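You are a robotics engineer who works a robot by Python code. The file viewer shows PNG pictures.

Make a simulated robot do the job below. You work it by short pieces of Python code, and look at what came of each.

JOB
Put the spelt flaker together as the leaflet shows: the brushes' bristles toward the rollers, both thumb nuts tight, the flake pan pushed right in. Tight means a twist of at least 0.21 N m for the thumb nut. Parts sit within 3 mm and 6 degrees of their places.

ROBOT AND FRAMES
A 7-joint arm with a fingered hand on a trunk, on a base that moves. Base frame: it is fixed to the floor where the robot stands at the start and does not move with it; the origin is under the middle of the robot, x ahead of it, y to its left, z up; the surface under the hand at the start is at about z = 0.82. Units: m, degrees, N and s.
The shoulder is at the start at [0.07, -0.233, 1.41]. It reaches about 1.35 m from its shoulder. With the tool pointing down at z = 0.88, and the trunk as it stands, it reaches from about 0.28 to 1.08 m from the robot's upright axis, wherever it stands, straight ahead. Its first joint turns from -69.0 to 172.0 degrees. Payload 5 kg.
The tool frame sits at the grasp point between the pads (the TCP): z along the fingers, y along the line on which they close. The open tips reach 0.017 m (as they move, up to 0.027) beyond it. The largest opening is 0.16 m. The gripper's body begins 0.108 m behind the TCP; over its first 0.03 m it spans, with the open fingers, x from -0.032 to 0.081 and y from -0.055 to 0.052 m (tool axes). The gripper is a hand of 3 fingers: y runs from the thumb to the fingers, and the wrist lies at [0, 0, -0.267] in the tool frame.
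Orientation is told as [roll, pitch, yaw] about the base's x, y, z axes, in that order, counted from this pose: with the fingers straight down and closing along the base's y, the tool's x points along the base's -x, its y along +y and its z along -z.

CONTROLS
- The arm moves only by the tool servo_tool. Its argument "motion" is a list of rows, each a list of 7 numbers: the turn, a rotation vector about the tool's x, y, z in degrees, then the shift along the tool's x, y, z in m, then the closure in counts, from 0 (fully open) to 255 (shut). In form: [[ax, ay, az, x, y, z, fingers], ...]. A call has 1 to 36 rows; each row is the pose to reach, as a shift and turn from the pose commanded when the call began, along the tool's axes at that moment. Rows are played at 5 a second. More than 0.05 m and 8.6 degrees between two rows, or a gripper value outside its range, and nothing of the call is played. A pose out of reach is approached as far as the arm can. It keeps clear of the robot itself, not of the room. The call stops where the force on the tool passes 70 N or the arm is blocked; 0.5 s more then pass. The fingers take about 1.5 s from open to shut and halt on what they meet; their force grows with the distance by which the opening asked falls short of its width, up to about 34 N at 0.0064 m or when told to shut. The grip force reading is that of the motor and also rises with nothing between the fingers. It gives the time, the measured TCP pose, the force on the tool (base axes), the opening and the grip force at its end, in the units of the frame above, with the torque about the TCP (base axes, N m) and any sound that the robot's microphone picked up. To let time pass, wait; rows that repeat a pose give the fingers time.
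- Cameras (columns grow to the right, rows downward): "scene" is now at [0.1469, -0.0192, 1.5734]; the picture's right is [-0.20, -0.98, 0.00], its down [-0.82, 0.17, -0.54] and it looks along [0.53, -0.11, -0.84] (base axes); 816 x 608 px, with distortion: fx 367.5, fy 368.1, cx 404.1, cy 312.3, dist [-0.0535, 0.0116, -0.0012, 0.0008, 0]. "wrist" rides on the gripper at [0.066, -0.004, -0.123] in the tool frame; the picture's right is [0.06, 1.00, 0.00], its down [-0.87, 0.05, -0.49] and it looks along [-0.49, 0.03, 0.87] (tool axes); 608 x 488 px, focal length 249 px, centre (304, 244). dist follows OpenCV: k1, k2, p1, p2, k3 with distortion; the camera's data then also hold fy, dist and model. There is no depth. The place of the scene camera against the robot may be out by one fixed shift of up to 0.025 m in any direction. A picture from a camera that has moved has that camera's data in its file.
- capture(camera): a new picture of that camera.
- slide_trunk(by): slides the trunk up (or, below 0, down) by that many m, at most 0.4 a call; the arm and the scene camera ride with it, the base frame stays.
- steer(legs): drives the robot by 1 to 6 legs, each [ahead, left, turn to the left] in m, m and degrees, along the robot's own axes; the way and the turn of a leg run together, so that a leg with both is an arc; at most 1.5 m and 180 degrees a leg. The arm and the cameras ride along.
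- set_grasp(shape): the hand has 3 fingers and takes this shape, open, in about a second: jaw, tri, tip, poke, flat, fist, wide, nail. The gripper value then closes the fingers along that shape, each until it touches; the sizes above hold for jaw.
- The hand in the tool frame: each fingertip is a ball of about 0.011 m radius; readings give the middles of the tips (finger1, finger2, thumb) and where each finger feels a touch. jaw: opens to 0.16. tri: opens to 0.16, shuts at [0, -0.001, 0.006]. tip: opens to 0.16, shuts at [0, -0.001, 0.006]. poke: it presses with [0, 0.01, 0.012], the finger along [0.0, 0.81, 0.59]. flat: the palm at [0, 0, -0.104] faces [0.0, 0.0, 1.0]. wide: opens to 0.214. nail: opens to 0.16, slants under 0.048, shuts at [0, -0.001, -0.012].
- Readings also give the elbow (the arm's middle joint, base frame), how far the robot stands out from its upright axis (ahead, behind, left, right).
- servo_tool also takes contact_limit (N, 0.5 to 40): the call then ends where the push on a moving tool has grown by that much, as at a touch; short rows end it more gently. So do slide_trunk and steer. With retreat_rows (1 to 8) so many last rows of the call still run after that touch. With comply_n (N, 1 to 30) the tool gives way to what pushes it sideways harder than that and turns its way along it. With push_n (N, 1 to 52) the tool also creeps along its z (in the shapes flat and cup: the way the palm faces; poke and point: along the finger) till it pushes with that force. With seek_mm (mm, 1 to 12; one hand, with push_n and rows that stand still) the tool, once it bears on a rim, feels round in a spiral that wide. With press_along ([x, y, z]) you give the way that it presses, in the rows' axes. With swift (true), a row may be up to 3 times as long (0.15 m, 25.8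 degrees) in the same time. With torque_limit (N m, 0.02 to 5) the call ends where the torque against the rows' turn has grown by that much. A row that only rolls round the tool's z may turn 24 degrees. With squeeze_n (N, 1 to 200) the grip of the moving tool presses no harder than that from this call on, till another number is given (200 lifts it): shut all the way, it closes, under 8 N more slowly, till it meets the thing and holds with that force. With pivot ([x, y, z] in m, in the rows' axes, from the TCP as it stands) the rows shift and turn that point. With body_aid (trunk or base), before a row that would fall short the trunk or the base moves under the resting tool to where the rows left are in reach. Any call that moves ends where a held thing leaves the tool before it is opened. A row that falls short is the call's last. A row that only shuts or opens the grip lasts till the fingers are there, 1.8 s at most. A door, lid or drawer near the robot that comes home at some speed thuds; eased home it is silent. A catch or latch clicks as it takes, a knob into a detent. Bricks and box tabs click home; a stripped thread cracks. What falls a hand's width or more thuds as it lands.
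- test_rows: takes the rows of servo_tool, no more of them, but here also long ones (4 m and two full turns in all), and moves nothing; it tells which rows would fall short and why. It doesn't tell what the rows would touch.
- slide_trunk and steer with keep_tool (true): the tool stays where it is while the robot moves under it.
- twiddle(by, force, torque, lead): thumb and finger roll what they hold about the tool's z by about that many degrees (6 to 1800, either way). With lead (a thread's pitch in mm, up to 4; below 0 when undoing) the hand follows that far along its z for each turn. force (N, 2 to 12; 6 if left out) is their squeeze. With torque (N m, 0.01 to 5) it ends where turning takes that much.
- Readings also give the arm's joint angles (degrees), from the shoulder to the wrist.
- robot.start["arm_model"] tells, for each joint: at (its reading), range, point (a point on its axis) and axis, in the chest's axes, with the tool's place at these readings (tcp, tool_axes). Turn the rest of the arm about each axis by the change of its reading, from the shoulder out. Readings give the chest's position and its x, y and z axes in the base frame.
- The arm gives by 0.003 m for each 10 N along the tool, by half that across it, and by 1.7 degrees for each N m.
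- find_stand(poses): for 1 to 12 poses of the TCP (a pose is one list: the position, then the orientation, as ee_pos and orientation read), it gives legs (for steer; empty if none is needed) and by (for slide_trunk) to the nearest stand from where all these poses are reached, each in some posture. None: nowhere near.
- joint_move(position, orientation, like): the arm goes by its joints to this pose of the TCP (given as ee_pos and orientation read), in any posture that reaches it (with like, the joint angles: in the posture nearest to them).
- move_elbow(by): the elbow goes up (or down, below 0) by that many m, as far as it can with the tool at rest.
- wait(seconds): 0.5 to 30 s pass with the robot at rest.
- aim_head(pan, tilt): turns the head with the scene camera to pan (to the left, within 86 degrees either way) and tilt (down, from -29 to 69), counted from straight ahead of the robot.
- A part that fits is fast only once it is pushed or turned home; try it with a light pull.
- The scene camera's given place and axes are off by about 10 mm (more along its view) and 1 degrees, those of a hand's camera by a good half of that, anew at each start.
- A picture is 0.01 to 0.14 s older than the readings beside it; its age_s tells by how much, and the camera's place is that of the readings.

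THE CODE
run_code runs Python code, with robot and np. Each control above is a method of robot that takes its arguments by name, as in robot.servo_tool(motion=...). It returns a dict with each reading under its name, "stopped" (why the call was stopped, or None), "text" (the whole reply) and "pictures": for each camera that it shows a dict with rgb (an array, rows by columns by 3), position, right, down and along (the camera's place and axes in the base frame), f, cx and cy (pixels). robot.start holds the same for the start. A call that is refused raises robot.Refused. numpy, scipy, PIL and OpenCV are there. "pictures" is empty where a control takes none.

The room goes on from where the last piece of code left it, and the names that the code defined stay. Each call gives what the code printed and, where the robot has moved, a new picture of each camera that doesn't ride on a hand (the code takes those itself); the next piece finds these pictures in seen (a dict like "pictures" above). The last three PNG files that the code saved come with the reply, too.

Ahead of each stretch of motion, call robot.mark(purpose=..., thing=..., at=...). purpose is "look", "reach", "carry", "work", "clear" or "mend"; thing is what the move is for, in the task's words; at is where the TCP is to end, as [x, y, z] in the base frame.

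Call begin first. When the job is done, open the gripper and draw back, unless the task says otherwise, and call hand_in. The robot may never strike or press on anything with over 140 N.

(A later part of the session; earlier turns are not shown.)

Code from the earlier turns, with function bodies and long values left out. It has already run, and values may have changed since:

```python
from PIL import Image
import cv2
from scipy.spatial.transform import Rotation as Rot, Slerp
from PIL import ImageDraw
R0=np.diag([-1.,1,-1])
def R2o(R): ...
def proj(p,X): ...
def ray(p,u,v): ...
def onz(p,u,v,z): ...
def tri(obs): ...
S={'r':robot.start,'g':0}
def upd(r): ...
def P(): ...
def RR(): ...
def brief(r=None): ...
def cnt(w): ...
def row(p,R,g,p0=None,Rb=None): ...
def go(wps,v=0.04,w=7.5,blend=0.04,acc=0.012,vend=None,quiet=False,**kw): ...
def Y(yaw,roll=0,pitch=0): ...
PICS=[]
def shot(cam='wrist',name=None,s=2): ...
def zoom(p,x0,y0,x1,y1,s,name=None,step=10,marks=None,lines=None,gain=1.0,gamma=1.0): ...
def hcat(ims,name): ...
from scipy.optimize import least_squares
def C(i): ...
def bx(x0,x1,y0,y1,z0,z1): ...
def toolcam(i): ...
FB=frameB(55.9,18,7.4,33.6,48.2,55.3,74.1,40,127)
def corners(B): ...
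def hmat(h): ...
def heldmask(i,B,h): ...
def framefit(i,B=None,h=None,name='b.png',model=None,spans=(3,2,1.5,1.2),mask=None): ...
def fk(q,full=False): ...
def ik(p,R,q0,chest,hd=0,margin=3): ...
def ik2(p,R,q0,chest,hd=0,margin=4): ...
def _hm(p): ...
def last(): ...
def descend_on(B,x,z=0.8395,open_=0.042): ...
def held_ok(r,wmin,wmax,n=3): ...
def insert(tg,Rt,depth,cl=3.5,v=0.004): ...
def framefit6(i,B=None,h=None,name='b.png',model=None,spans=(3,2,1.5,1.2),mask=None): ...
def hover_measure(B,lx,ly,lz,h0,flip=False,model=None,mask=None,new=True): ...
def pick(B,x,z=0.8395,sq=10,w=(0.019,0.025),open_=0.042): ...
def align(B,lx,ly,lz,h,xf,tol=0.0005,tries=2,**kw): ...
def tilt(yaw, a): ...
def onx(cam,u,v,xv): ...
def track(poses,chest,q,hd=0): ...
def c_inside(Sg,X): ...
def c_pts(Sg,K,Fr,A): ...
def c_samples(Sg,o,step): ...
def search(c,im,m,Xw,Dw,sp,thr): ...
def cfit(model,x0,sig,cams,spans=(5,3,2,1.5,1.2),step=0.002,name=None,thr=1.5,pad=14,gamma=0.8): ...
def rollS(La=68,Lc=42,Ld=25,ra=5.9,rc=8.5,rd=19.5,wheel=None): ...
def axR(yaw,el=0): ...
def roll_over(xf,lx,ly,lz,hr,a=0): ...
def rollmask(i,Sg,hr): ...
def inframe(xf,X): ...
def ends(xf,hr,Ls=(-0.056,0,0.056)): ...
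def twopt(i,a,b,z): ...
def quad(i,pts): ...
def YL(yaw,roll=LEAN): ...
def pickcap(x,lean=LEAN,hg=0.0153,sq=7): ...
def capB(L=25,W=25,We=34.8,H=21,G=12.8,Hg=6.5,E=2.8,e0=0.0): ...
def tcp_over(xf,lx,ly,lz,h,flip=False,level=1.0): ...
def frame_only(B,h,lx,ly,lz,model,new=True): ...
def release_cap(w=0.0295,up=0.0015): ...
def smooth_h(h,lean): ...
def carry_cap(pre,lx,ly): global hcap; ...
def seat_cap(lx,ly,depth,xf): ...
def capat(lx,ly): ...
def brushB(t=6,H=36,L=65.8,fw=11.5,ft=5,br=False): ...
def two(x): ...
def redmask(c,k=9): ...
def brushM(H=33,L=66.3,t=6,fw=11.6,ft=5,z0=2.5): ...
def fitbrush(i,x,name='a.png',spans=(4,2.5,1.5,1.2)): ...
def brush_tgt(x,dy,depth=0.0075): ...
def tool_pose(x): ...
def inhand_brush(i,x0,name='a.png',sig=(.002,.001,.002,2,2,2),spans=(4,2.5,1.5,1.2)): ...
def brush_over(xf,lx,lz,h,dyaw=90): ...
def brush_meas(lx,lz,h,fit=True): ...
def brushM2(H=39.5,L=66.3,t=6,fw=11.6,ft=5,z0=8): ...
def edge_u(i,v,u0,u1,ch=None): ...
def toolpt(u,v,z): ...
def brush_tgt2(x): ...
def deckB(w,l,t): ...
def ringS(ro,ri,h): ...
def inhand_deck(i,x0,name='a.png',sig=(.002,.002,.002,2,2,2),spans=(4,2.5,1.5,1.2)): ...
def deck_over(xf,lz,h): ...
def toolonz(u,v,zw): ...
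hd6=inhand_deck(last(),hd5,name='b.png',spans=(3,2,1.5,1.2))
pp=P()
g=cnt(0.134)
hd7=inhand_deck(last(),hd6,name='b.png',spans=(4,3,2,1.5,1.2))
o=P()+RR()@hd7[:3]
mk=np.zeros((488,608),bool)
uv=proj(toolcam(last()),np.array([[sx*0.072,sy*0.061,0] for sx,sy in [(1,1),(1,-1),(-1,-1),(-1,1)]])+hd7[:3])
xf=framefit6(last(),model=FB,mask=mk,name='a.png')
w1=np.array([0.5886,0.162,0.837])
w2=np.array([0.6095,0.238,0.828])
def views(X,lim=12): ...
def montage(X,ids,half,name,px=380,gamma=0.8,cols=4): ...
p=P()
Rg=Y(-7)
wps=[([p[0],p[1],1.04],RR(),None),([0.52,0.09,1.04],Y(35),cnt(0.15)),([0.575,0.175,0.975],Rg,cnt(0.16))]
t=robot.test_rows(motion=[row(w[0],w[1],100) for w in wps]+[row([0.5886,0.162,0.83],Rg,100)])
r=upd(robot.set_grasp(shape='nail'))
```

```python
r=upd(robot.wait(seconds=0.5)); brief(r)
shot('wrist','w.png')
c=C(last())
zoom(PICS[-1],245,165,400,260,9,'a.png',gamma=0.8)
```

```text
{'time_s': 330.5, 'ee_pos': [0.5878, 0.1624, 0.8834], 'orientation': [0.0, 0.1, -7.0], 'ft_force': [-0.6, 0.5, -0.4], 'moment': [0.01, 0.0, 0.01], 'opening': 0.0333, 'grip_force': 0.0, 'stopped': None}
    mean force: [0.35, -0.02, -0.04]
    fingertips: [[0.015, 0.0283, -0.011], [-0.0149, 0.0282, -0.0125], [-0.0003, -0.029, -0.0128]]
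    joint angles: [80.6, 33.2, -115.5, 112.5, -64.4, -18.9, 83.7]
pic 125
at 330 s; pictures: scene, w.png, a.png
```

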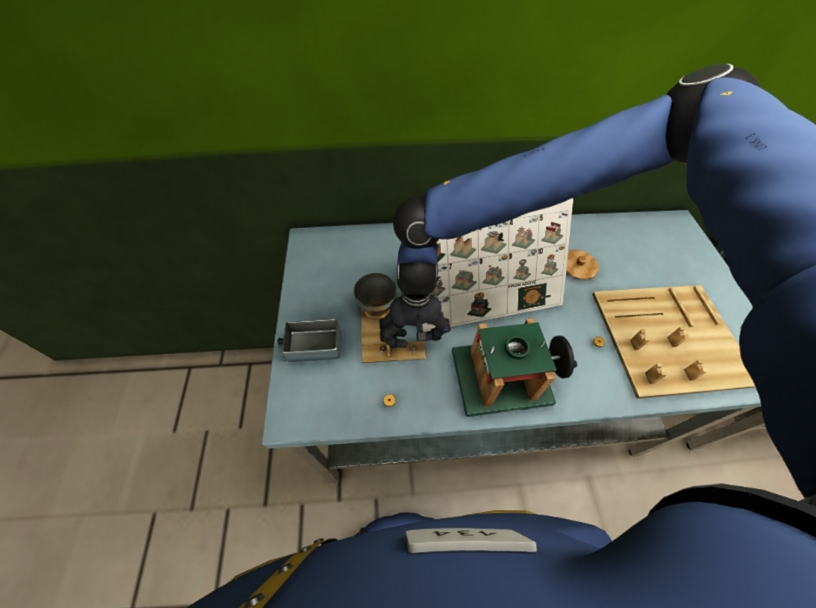

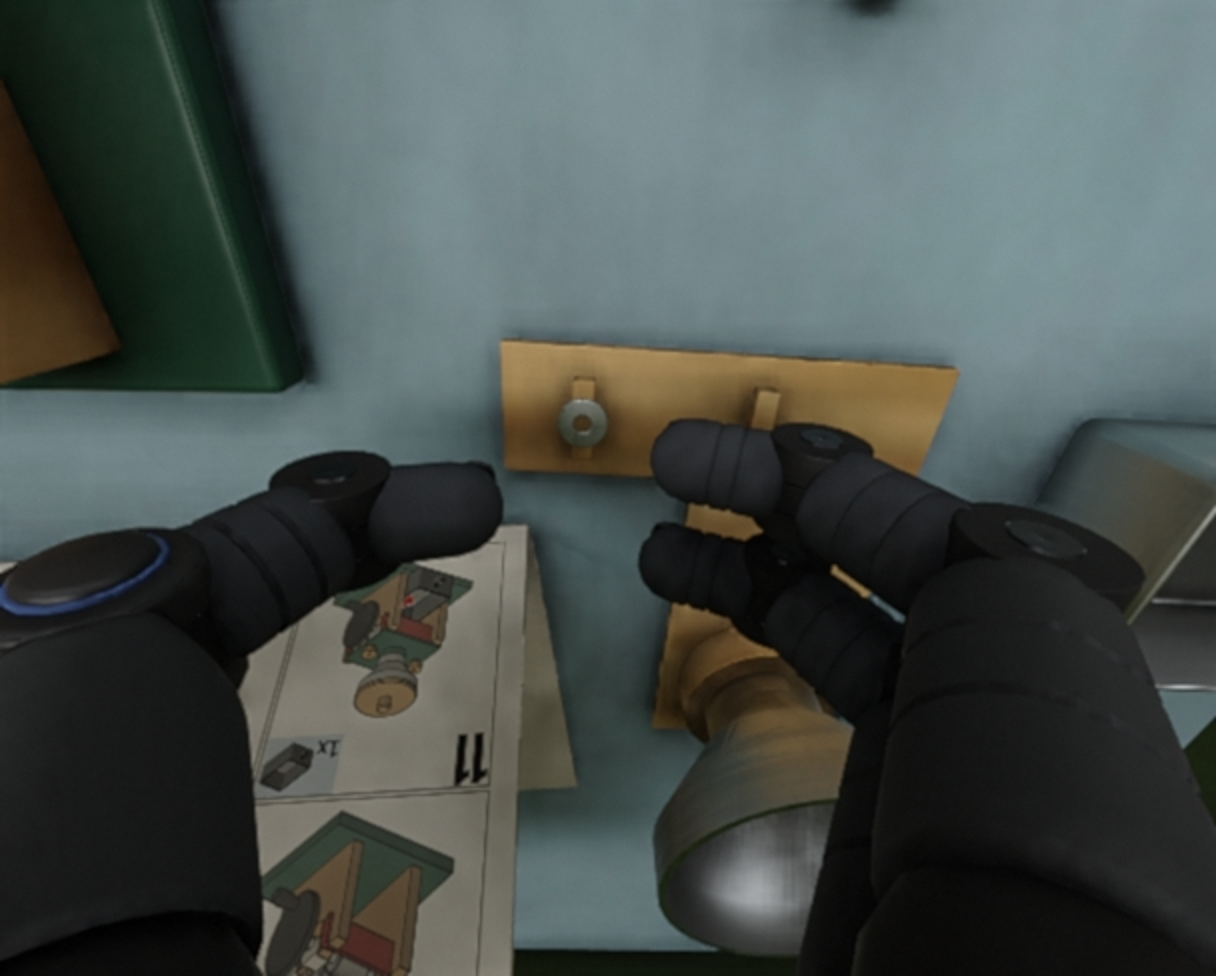

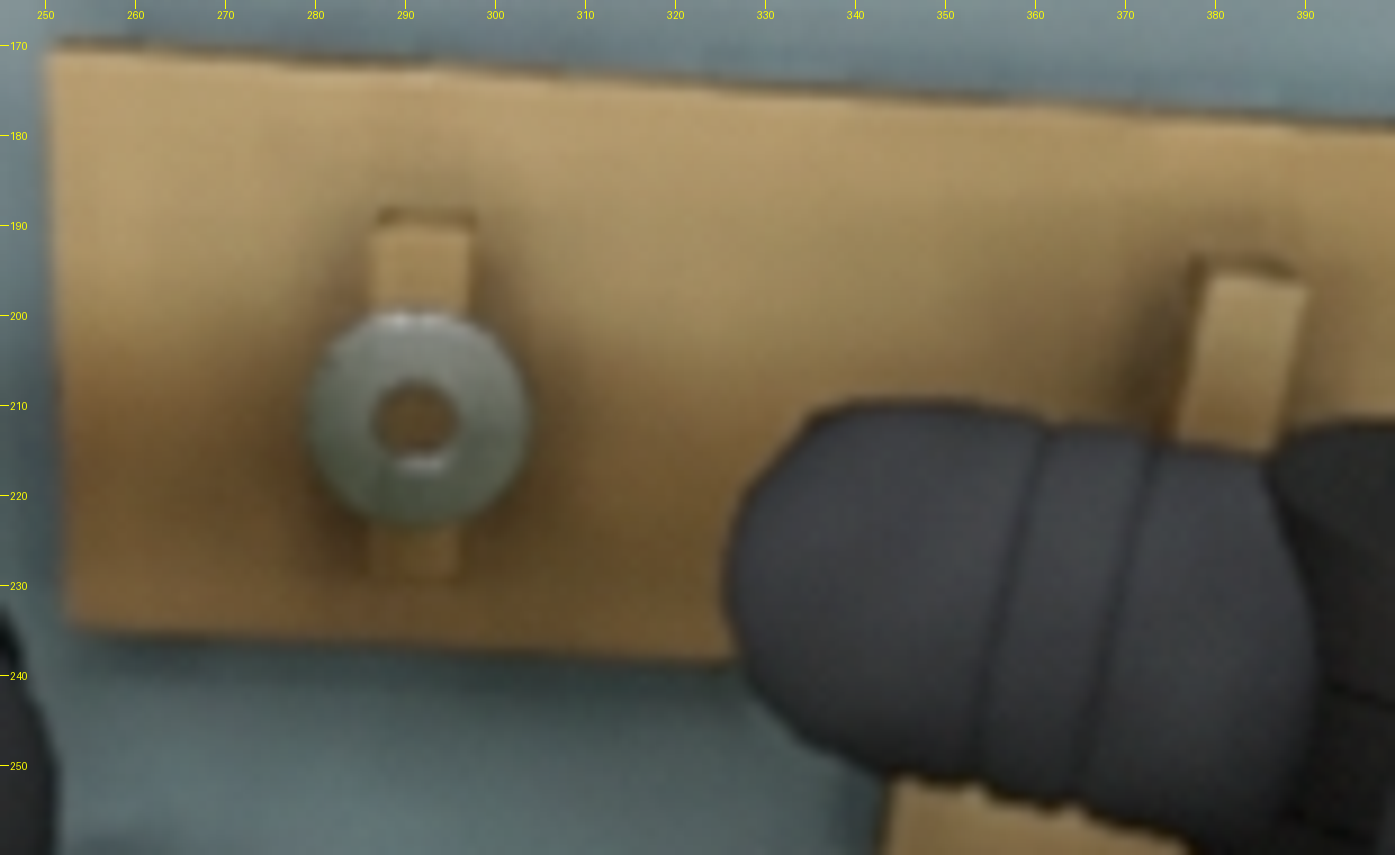

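```python
a=zoom(PICS[125],205,215,265,290,12,gamma=0.45,step=5); b=zoom(PICS[125],310,200,380,310,8.2,gamma=0.45,step=5); hcat([a,b],'a.png')
c=C(125)
def washS(ro=0.009,ri=0.0033,t=0.0016): return np.array([[-t,0,ro,ro],[-1e-5,0,ri,ri]])
cams=[c,C(109),C(3),C(5),C(67)]
print(tri([(c,291.3,211.8),(C(109),244.2,317),(C(3),237.3,357.5),(C(5),208.2,431)]))
print('ridge2 near-left top corner',tri([(c,379.3,195.3),(C(13),58,165.3)]), 'board corner',tri([(c,250.3,170.3),(C(67),0,0)])[0] if False else '')
xw=cfit(lambda x:(washS(x[3],x[4]),x[:3],np.eye(3)),[0.588,0.162,0.836,0.009,0.0033],[.002,.002,.003,.001,.001],[c,C(3),C(109)],name='b.png',spans=(3,2,1.5,1.2),step=0.001)
```

```text
(array([0.5897, 0.1596, 0.8347]), [array([-2.5,  1.1]), array([0.6, 1. ]), array([ 0.5, -0.3]), array([ 0.3, -1.3])])
ridge2 near-left top corner (array([0.5808, 0.2243, 0.8368]), [array([2., 1.]), array([ 0.3, -2.3])]) board corner 
cfit [0.5886 0.1615 0.8358 0.0087 0.0033] n [(120, 126), (93, 127), (78, 126)] med 0.3
at 330 s; pictures: a.png, b.png
```

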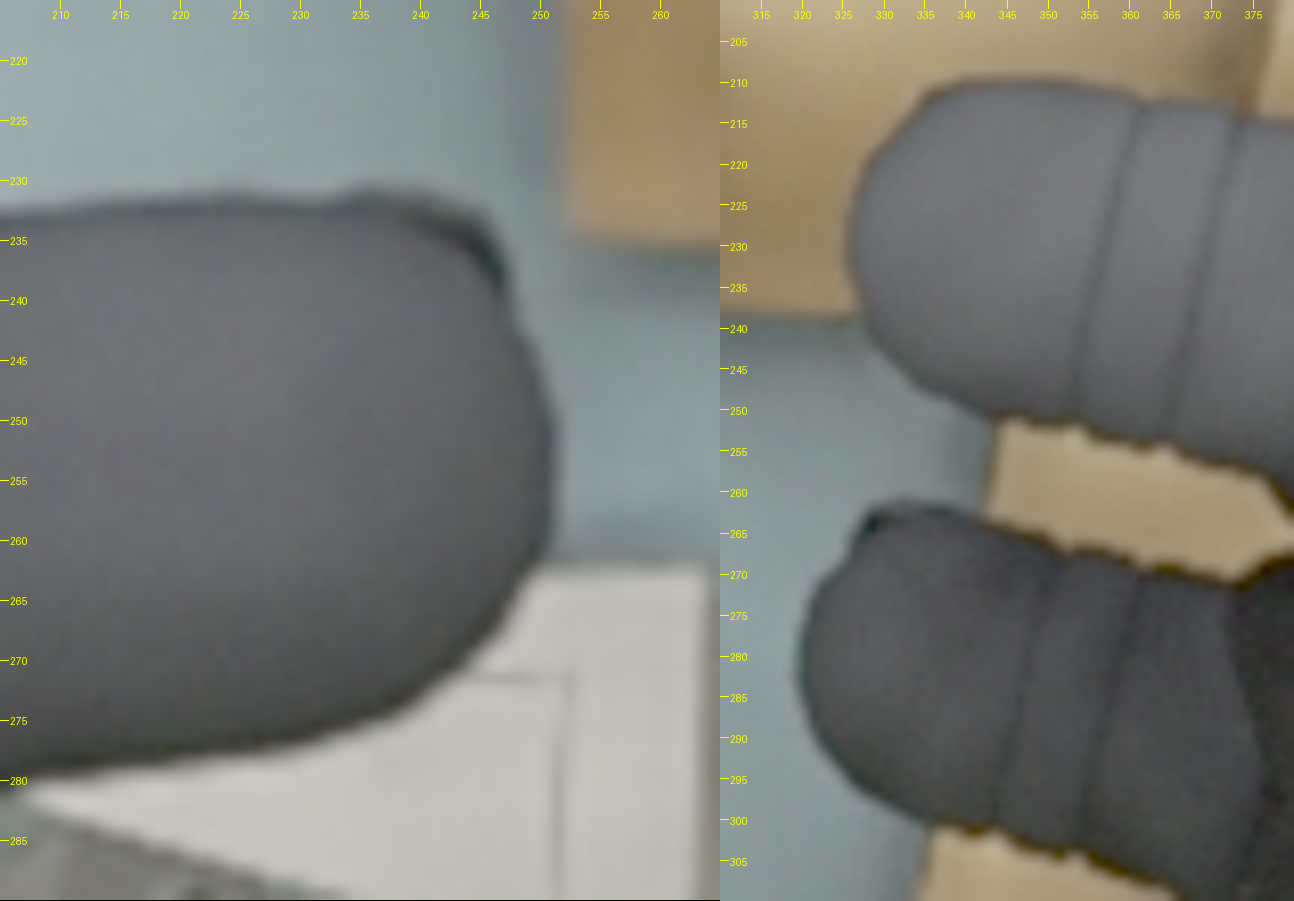

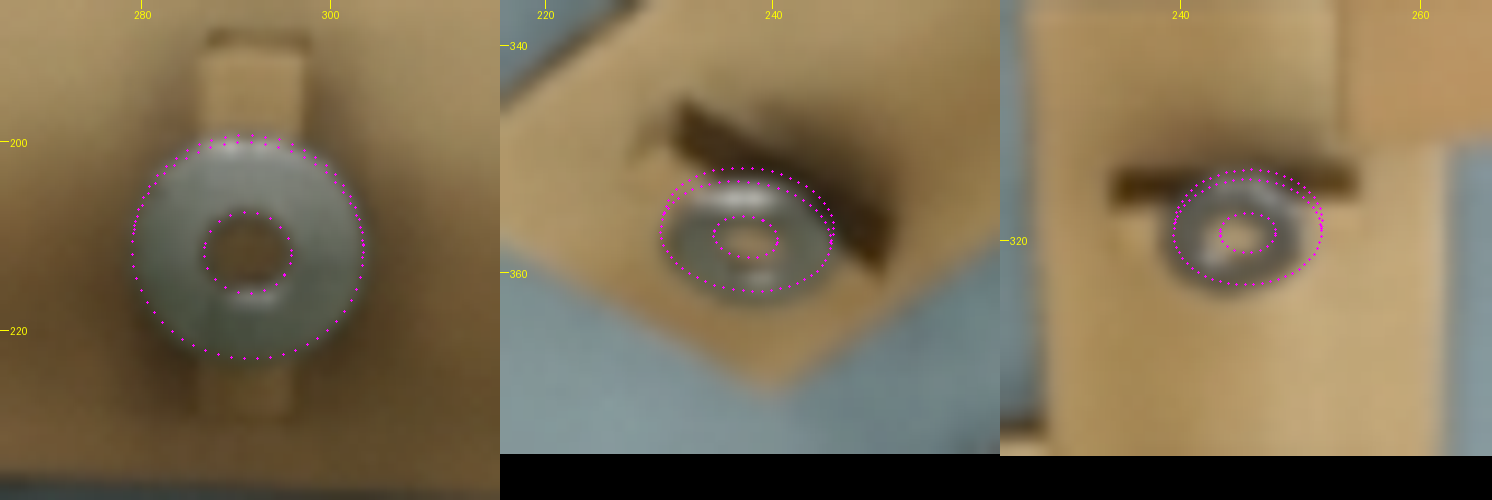

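```python
tc=toolcam(125)
for z in (-0.004,-0.002,0.0,0.002):
    print(z,'thumb',onz(tc,246.3,232.8,z)*1000,'f2',onz(tc,327.7,262.3,z)*1000)
print('thumb side',onz(tc,236,231.2,-0.002)*1000)
# ball centres from their outlines
for nm,pts in [('thumb',[(251,252),(250.2,260),(246.5,267),(240,273),(249,244)]),('f1',[(325.6,230),(327.5,220),(334,212.5),(327.5,240),(334,247)]),('f2',[(319.7,280),(321.5,272),(321.5,290),(327,296.5),(333,300)])]:
    D=np.array([ray(tc,*p_) for p_ in pts])
    f=lambda c_:np.linalg.norm(np.cross(D,c_-tc['position']),axis=1)-0.011
    x0={'thumb':[0,-.029,-.012],'f1':[.015,.028,-.012],'f2':[-.015,.028,-.012]}[nm]
    s=least_squares(lambda c_:np.r_[f(c_)*1000,(c_[0]-x0[0])*3000],x0); print(nm,s.x*1000,s.fun.round(2))
p=shot('scene'); uv=proj(C(last()),P())[0].astype(int); zoom(p,uv[0]-45,uv[1]-45,uv[0]+45,uv[1]+35,11,'c.png',gamma=0.5)
print(robot.start['text'][:3000])
```

```text
-0.004 thumb [  7.1109 -22.468   -4.    ] f2 [-8.5941 21.0331 -4.    ]
-0.002 thumb [  6.0825 -22.8928  -2.    ] f2 [-9.8979 21.3713 -2.    ]
0.0 thumb [  5.0541 -23.3177  -0.    ] f2 [-11.2018  21.7095   0.    ]
0.002 thumb [  4.0257 -23.7425   2.    ] f2 [-12.5057  22.0477   2.    ]
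thumb side [  6.7184 -28.1445  -2.    ]
thumb [  0.0003 -29.8487 -13.5369] [-0.04  0.01 -0.03  0.04  0.05  0.  ]
f1 [ 14.9978  27.8478 -10.9012] [-0.03  0.12 -0.18  0.19 -0.2  -0.01]
f2 [-15.0007  27.7069 -11.5483] [-0.06 -0.06  0.18 -0.02 -0.09 -0.  ]
pic 126
time_s: 0.0
ee_pos: [0.519, 0.3008, 1.1836]
orientation: [-0.1, -0.1, 0.0]
ft_force: [-0.6, -0.5, 0.0]
moment: [-0.02, 0.0, -0.01]
opening: 0.1599
grip_force: 0.0
shape: jaw
fingertips: [[0.0145, 0.0901, 0.0071], [-0.0148, 0.0897, 0.0074], [0.0, -0.0921, 0.0049]]
joint angles: [109.9, -7.8, -92.0, 102.8, -80.9, 17.9, 111.7]
elbow: [0.59, -0.1173, 1.5959]
trunk travel left (down, up): [-0.8, 0.14]
robot x, y, heading: [0.0014, 0.0011, -0.1]
stands out: [0.688, 0.28, 0.403, 0.312]
chest position: [0.0067, -0.0002, 1.4092]
chest axes: [[1.0, 0.0, -0.0043], [0.0, 1.0, 0.0004], [0.0043, -0.0004, 1.0]]
head pan, tilt: [-11.6, 56.9]
at 330 s; pictures: c.png
```

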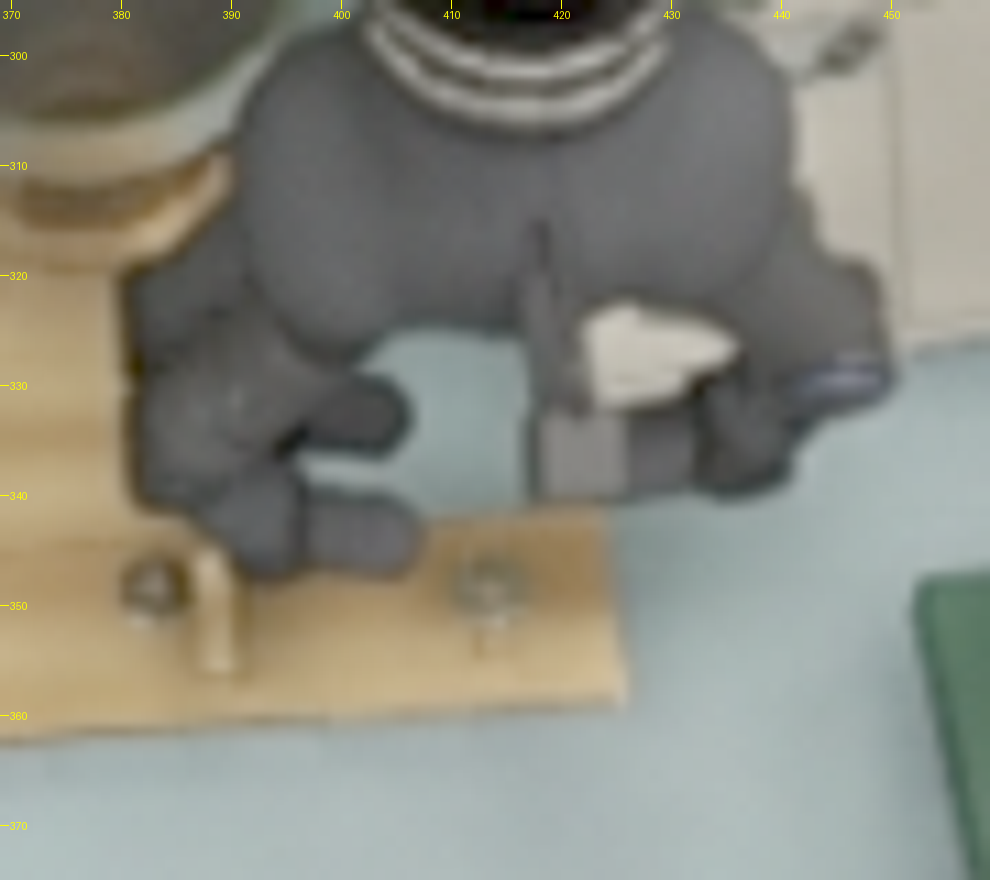

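```python
Rg=Y(38); w2=np.array([0.6090,0.2385,0.828])
tg=np.array([w2[0],w2[1],0.852])-Rg@np.array([0.0075,-0.0006,0])
robot.mark(purpose="reach",thing="washer",at=[float(tg[0]),float(tg[1]),0.826])
go([([tg[0]-0.004,tg[1]-0.004,0.878],Rg,cnt(0.022)),(tg,Rg,None)],v=0.015,acc=0.005,vend=0.004,blend=0.015)
shot('wrist','w.png'); zoom(PICS[-1],225,160,375,300,7,'a.png',gamma=0.7)
```

```text
{'time_s': 333.0, 'ee_pos': [0.6146, 0.2439, 0.8508], 'orientation': [-0.3, -0.2, 37.9], 'ft_force': [-0.2, 0.3, -0.3], 'moment': [0.01, 0.01, 0.01], 'opening': 0.0219, 'grip_force': 0.0, 'stopped': None}
    fingertips: [[0.0155, 0.0222, -0.0111], [-0.0151, 0.0214, -0.0104], [0.0006, -0.0222, -0.0124]]
    joint angles: [81.2, 22.5, -119.3, 104.8, -60.3, -16.3, 42.2]
    joints allow a turn about the tool's z of: [140.0, -220.0]
pic 127
at 333 s; pictures: scene, w.png, a.png
```

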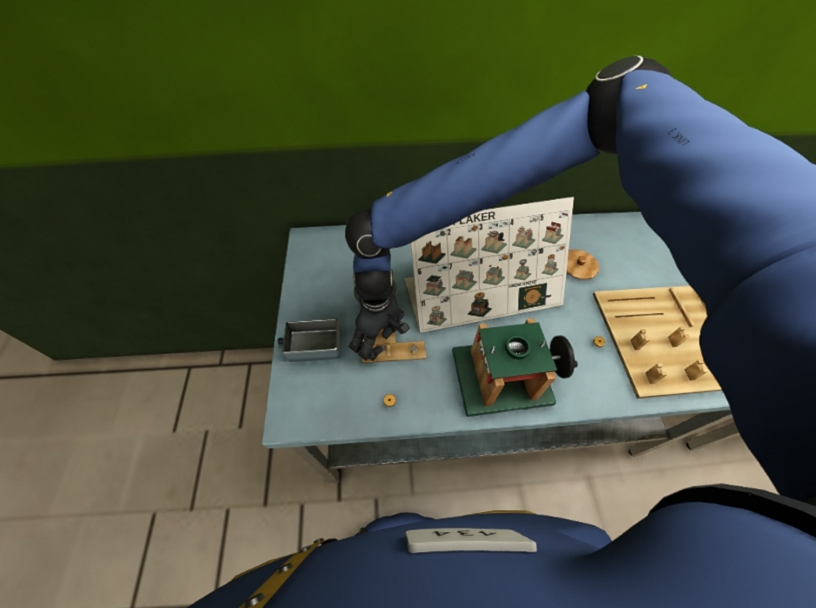

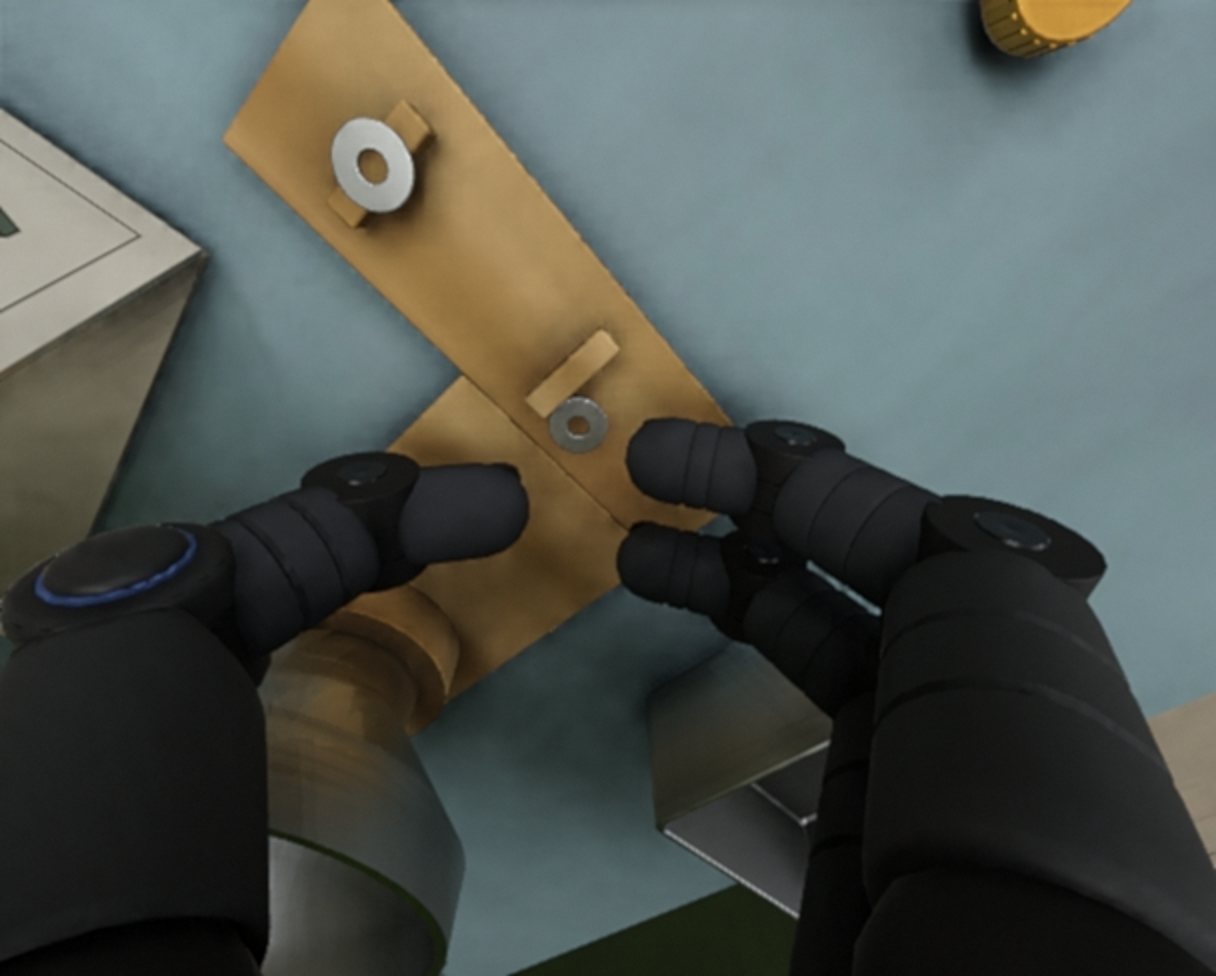

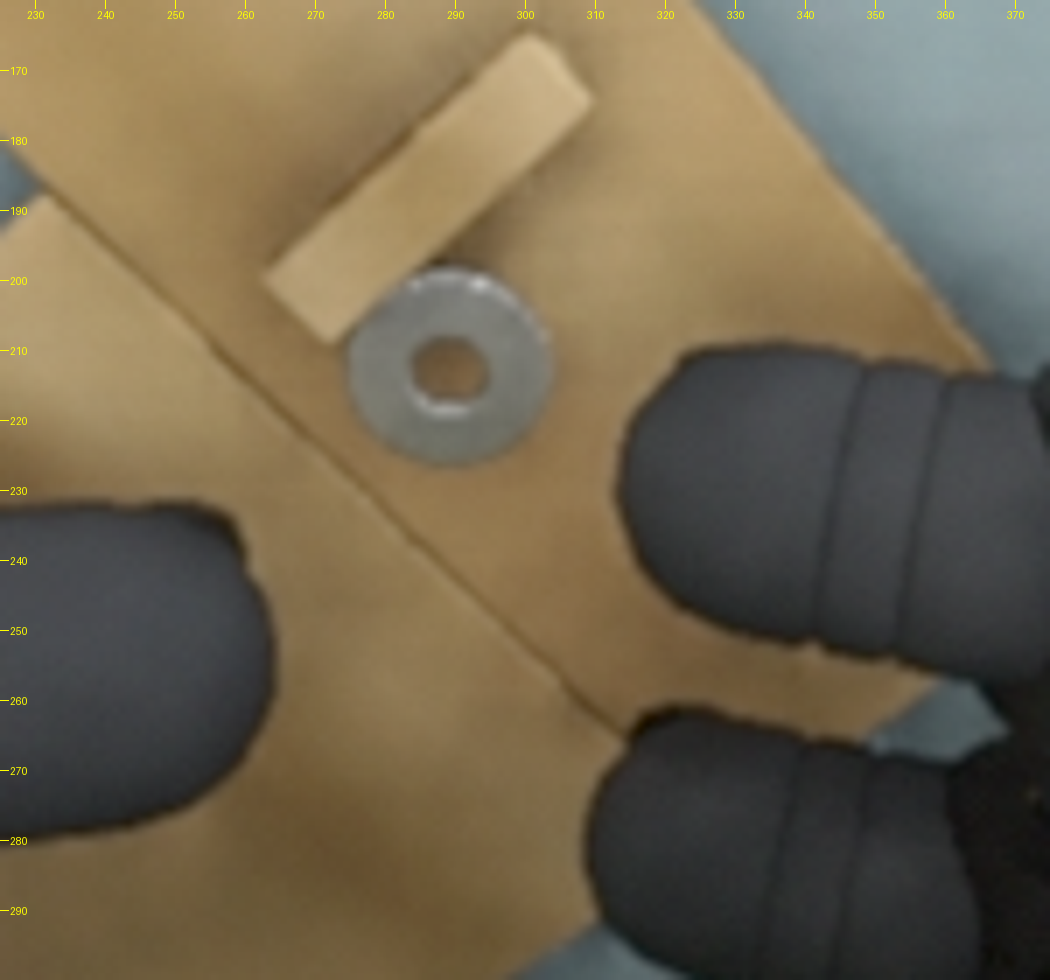

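```python
c=C(127)
print('w1',tri([(c,186.3,83),(C(125),291.3,211.8)]))
print('ridge2 corner',tri([(c,301,164.7),(C(125),379.3,195.3)]), tri([(c,309.7,174),(C(125),390.2,196.8)]))
print('board corners',tri([(c,111.5,69.5),(C(125),252,234.7)]), 'hopper board corner',tri([(c,232,188),(C(125),344.5,249)]))
x2=cfit(lambda x:(washS(x[3],x[4]),x[:3],np.eye(3)),[0.609,0.2385,0.828,0.009,0.0033],[.002,.002,.002,0,.001],[c],name='b.png',spans=(3,2,1.5,1.2),step=0.001)
x1=cfit(lambda x:(washS(x[3],x[4]),x[:3],np.eye(3)),[0.5886,0.1615,0.836,0.009,0.0033],[.002,.002,.002,0,.001],[c],name='a.png',spans=(5,3,2,1.5,1.2),step=0.001)
T=lambda X:(RR().T@(np.array(X)-P())*1000).round(1)
print('washer in tool',T(x2[:3]))
for uv in [(262.5,199.7),(272,209.3),(309.7,174)]: print('ridge',T(onz(c,*uv,x2[2]+0.0064)))
for uv in [(256,209.5),(284,236.5),(312,264)]: print('seam',T(onz(c,*uv,x2[2]-0.0016)))
```

```text
w1 (array([0.5888, 0.1614, 0.8358]), [array([ 0.6, -0.1]), array([-0.2,  0.3])])
ridge2 corner (array([0.5822, 0.224 , 0.8317]), [array([ 1., -0.]), array([-0.6,  0.5])]) (array([0.5818, 0.2299, 0.8372]), [array([1.1, 0. ]), array([-0.7,  0.6])])
board corners (array([0.6103, 0.128 , 0.8241]), [array([-0.5,  0.2]), array([ 0.1, -0.3])]) hopper board corner (array([0.6163, 0.2011, 0.8406]), [array([-6. ,  0.9]), array([ 2.7, -3.2])])
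cfit [0.61   0.2382 0.8256 0.009  0.0033] n [(124, 128)] med 0.23
cfit [0.5897 0.1603 0.8327 0.009  0.0034] n [(129, 129)] med 0.15
washer in tool [ 7.2 -1.5 25.2]
ridge [ 17.1 -17.   18.8]
ridge [ 11.6 -11.6  18.8]
ridge [33.3  8.8 18.6]
seam [  7.7 -22.3  26.9]
seam [-10.1  -4.6  26.9]
seam [-30.7  15.4  26.8]
at 333 s; pictures: b.png, a.png
```

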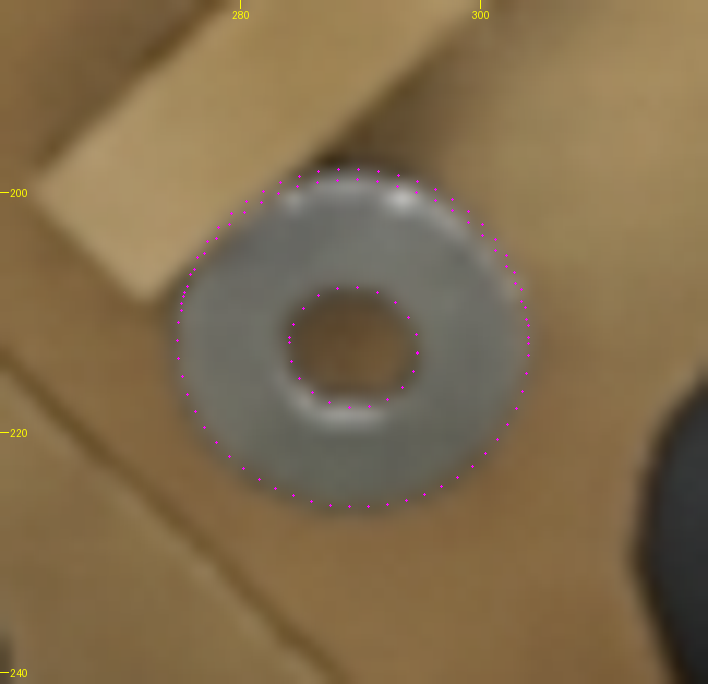

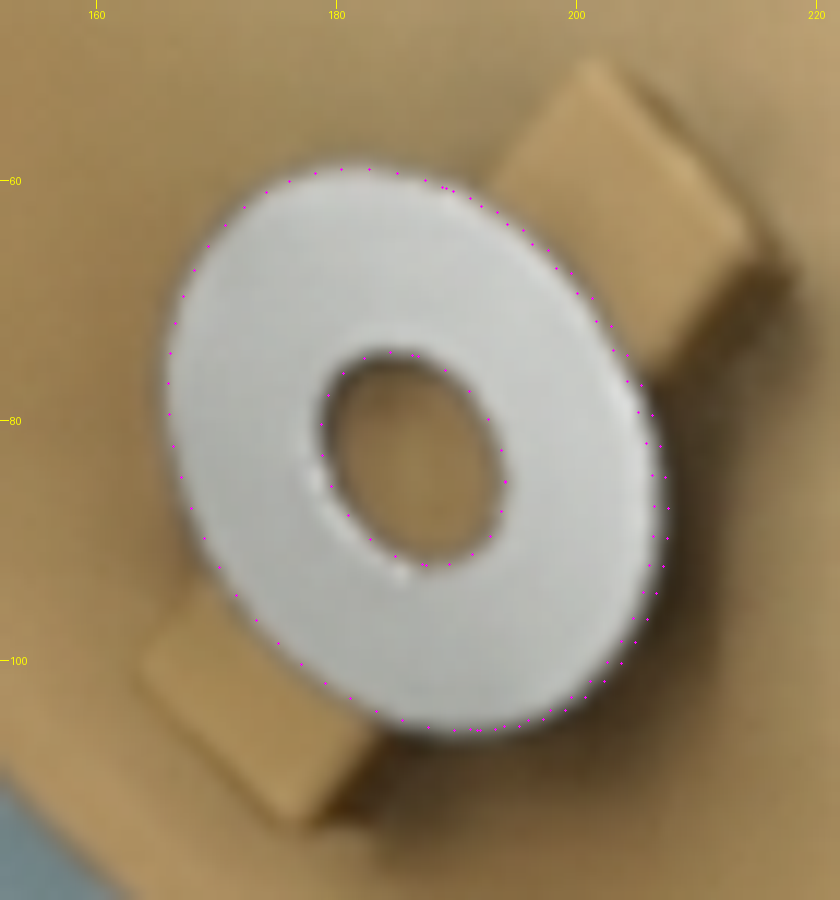

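```python
Xs=np.array([0.617,0.2,0.826])
print(views(Xs,20))
montage(Xs,[127,124,13,5,3,67,108,105,42,119,2,68],0.05,'a.png',gamma=0.7)
tc=toolcam(127)
for nm,uv,xx in [('thumb knuckle',(58,282),0.016),('thumb dist',(180,237),0.013),('f1 knuckle',(506,264),0.029),('f1 dist',(397,218),0.027)]:
    d=ray(tc,*uv); X=tc['position']+d*((xx-tc['position'][0])/d[0]); print(nm,X*1000)
hp=np.array([0.724,0.233,0.89]); print(views(hp,20))
montage(hp,[124,127,3,2,67,119,17,21],0.085,'b.png',gamma=0.7)
```

```text
[(0.153, 127, 230, 180), (0.292, 5, 258, 412), (0.293, 6, 258, 411), (0.3, 4, 260, 399), (0.32, 3, 277, 342), (0.381, 67, 123, 43), (0.411, 2, 243, 250), (0.411, 40, 214, 344), (0.412, 41, 213, 346), (0.419, 39, 217, 338), (0.423, 108, 230, 336), (0.425, 109, 230, 334), (0.434, 38, 219, 330), (0.434, 122, 205, 330), (0.435, 123, 204, 331), (0.437, 107, 232, 324), (0.442, 73, 516, 271), (0.443, 106, 233, 320), (0.445, 22, 515, 264), (0.445, 49, 283, 335)]
thumb knuckle [ 16.     -66.6334 -58.7078]
thumb dist [ 13.     -47.006  -22.4396]
f1 knuckle [ 29.      63.9431 -58.3422]
f1 dist [ 27.      44.4998 -22.4332]
[(0.183, 127, 144, 397), (0.237, 124, 394, 394), (0.238, 125, 395, 394), (0.292, 67, 177, 147), (0.329, 3, 373, 419), (0.406, 2, 286, 319), (0.426, 17, 247, 312), (0.485, 119, 130, 367), (0.485, 121, 127, 368), (0.489, 22, 544, 356), (0.498, 0, 257, 260), (0.513, 49, 219, 335), (0.516, 48, 226, 327), (0.526, 47, 238, 320), (0.544, 50, 227, 316), (0.875, 44, 218, 447), (0.876, 45, 223, 442), (0.876, 46, 223, 442), (0.901, 43, 222, 417)]
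at 333 s; pictures: a.png, b.png
```

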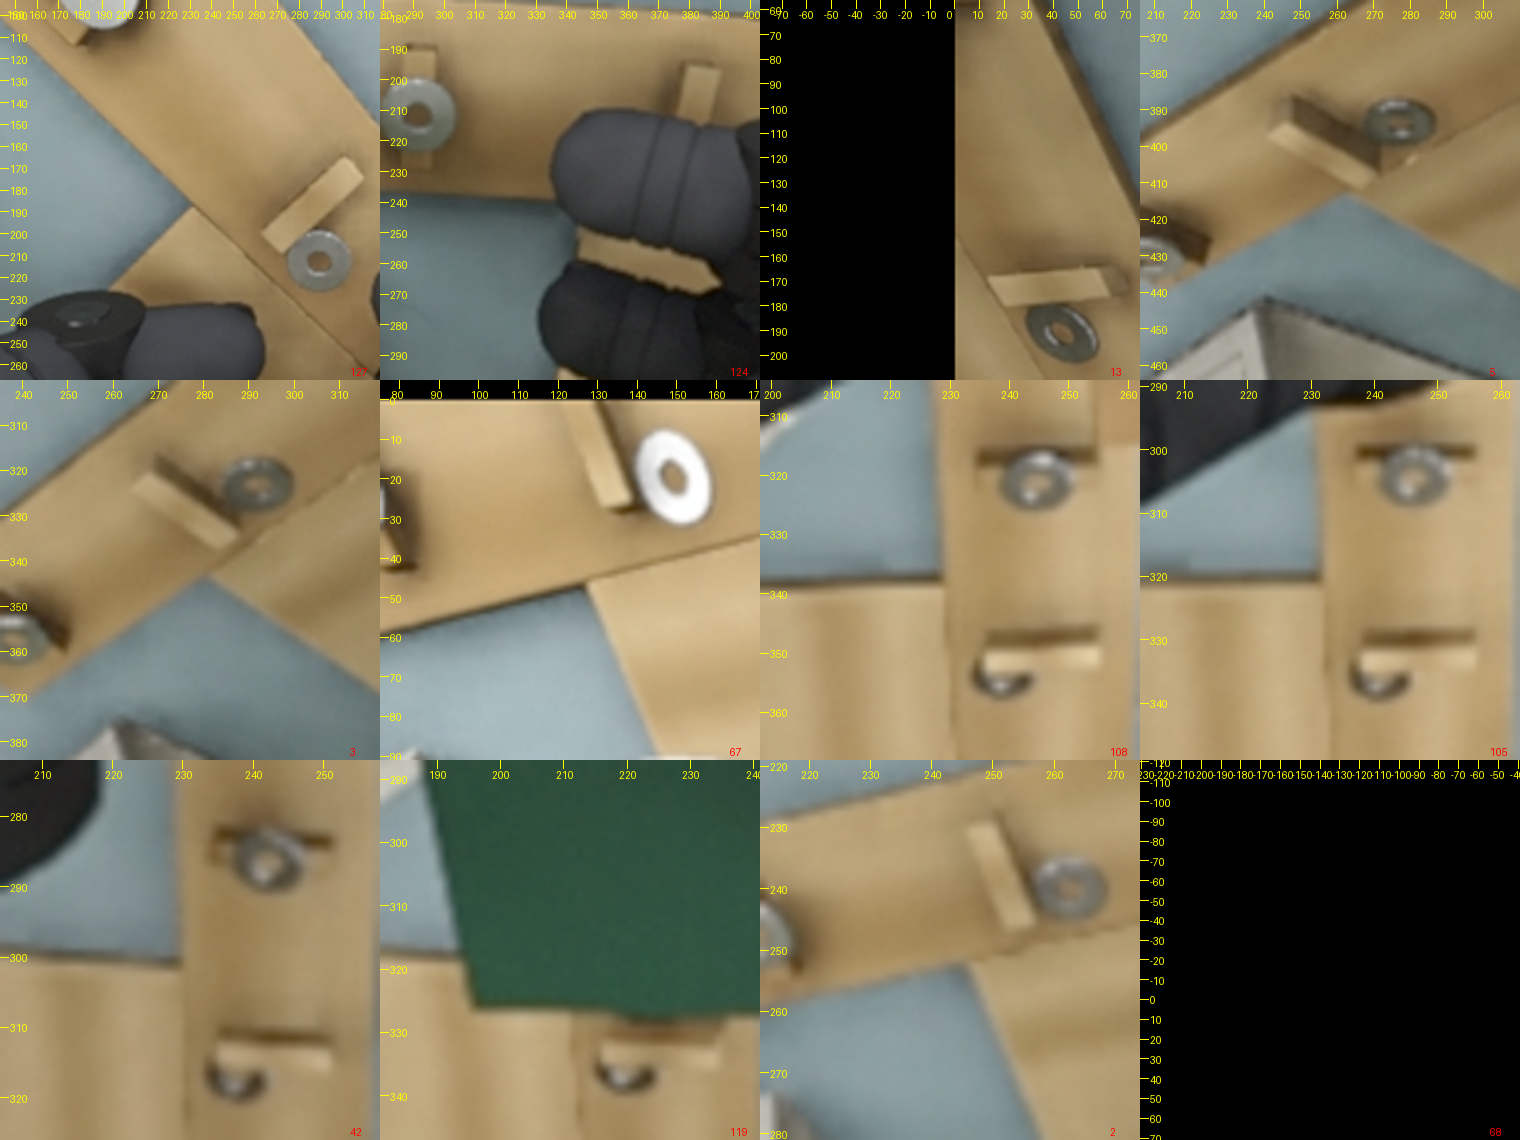

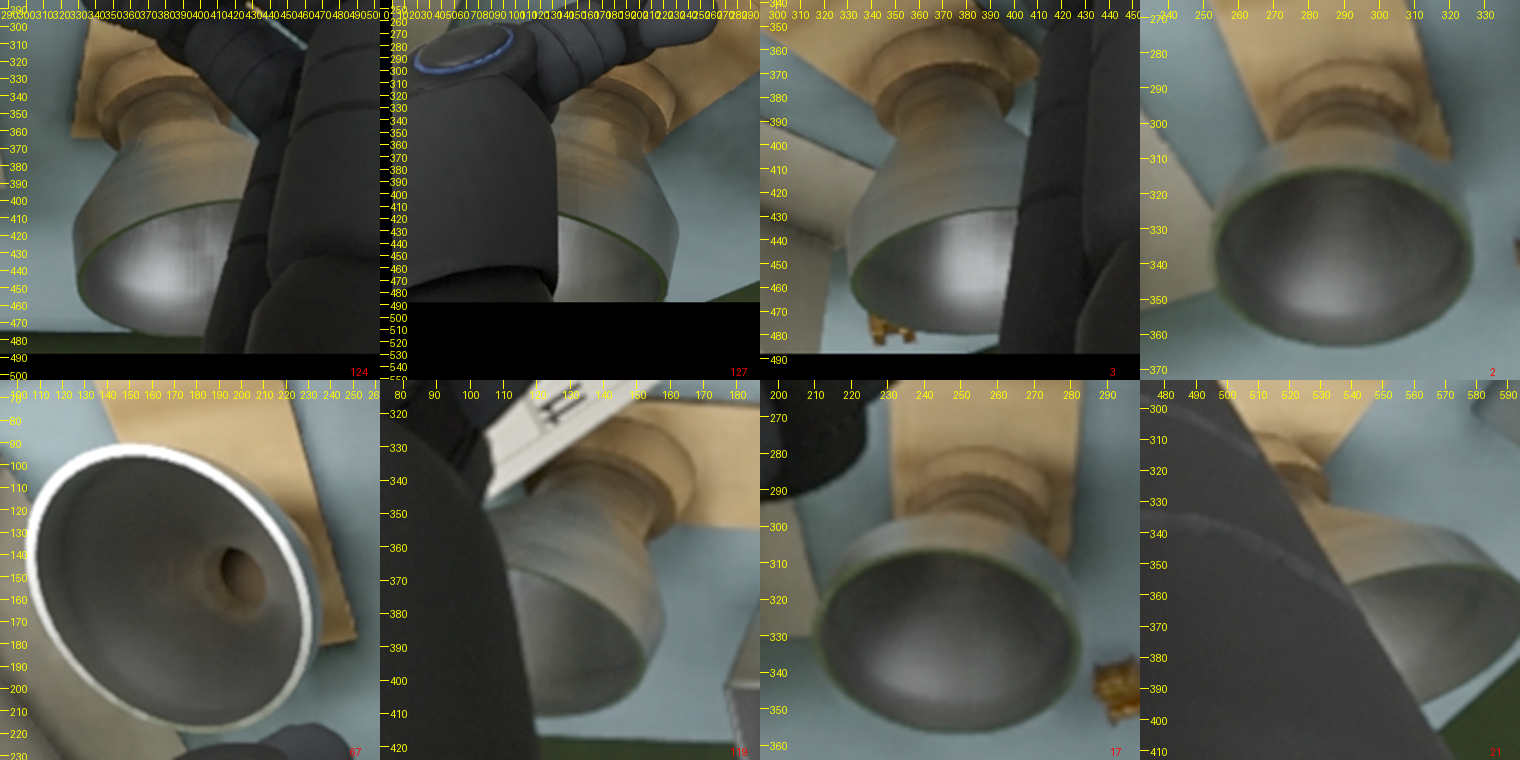

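```python
def hopS(R=0.051,hc=0.022,hk=0.045,r1=0.023,hs=0.02):
    # origin at the rim's top; z up
    return np.array([[-hc,0,R,R],[-hc-hk,-hc,r1,R],[-hc-hk-hs,-hc-hk,r1,r1]])
cams=[C(i) for i in (2,3,17,67,124)]
xh=cfit(lambda x:(hopS(*x[3:7],0.012),x[:3],np.eye(3)),[0.724,0.233,0.93,0.051,0.022,0.045,0.023],[.004,.004,.004,.003,.005,.006,.003],cams,name='a.png',spans=(6,4,3,2,1.5),step=0.003)
def clear_hopper(p,R):
    out=[]
    for nm,X,r_ in [('knuckle',[0,-0.067,-0.059],0.0185),('dist',[0,-0.047,-0.022],0.014),('mid',[0,-0.055,-0.085],0.019),('base',[0,-0.042,-0.11],0.02),('palm',[-0.02,-0.035,-0.125],0.02)]:
        W=p+R@np.array(X); dz=W[2]-xh[2]; rr=np.hypot(*(W[:2]-xh[:2]))
        prof=np.array([[xh[3],0]]+[[xh[3],-s] for s in np.linspace(0,xh[4],8)]+[[xh[3]+(xh[6]-xh[3])*s,-xh[4]-xh[5]*s] for s in np.linspace(0,1,15)])
        out.append((nm,round(1000*(np.hypot(prof[:,0]-rr,prof[:,1]-dz).min()-r_),1)))
    return out
print(clear_hopper(np.array([0.6146,0.2439,0.823]),Y(38)))
```

```text
cfit [0.7321 0.2361 0.9246 0.053  0.023  0.0409 0.0278] n [(266, 314), (96, 226), (274, 315), (168, 210), (68, 126)] med 0.34
[('knuckle', np.float64(22.0)), ('dist', np.float64(49.9)), ('mid', np.float64(18.8)), ('base', np.float64(22.9)), ('palm', np.float64(16.1))]
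at 333 s; pictures: a.png
```

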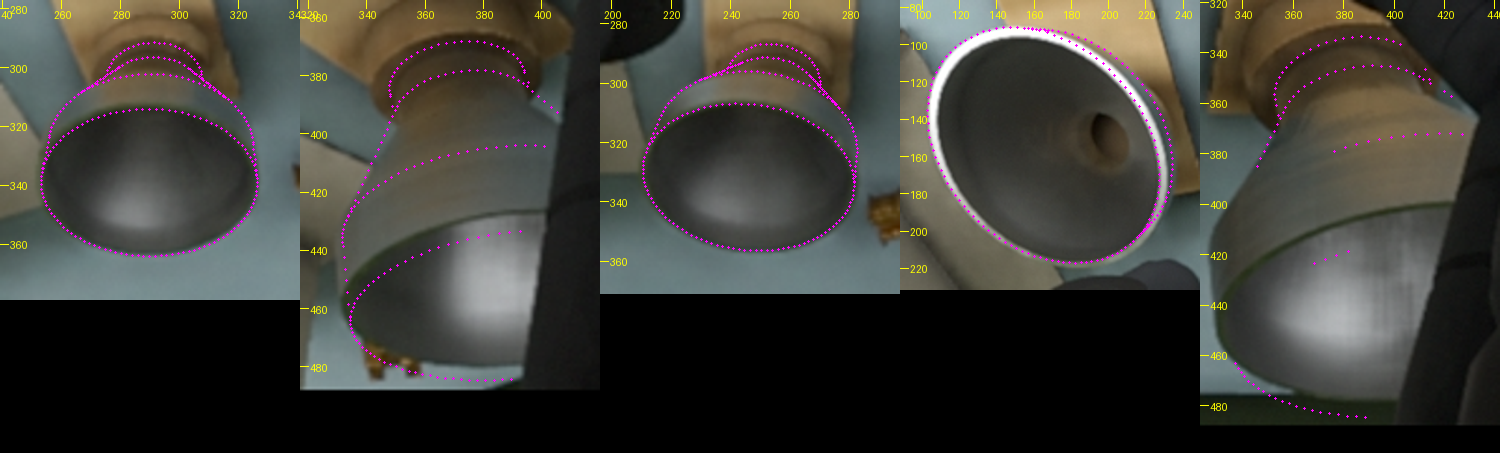

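```python
w2=np.array([0.6097,0.2381,0.8262])
Rg=Y(42,2.5); tg=np.array([w2[0],w2[1],0.8285])-Rg@np.array([0.0075,-0.0004,0]); print(tg)
go([(tg+[0,0,0.012],Rg,None),(tg,Rg,None)],v=0.006,acc=0.003,vend=0.002,blend=0.008)
def wash_tool(i,x0,name='b.png',sig=(.002,.002,.002,0,0),spans=(5,3,2,1.5,1.2),R=0.0088,pad=22):
    # x: centre of the top face in the tool frame, tilt about tool x and y
    return cfit(lambda x:(washS(R,0.0033),x[:3],Rot.from_rotvec([x[3],x[4],0],degrees=True).as_matrix()@R0),x0,sig,[toolcam(i)],name=name,spans=spans,step=0.001,pad=pad)
shot('wrist'); hw=wash_tool(last(),[*(RR().T@(w2-P())),2.5,0])
zoom(PICS[-1],225,170,375,300,7,'a.png',gamma=0.7)
```

```text
[0.615  0.2434 0.8285]
{'time_s': 334.7, 'ee_pos': [0.6157, 0.2421, 0.8303], 'orientation': [2.6, 0.1, 42.1], 'ft_force': [0.2, -0.9, -0.3], 'moment': [-0.01, -0.02, 0.0], 'opening': 0.0219, 'grip_force': 0.0, 'stopped': None}
    fingertips: [[0.0155, 0.0222, -0.0111], [-0.0151, 0.0214, -0.0104], [0.0006, -0.0222, -0.0124]]
    joint angles: [79.7, 23.3, -119.6, 102.4, -57.3, -14.2, 34.4]
    joints allow a turn about the tool's z of: [150.0, -210.0]
pic 128
cfit [ 0.0088  0.0005 -0.0001  2.5     0.    ] n [(109, 126)] med 0.21
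at 335 s; pictures: scene, b.png, a.png
```

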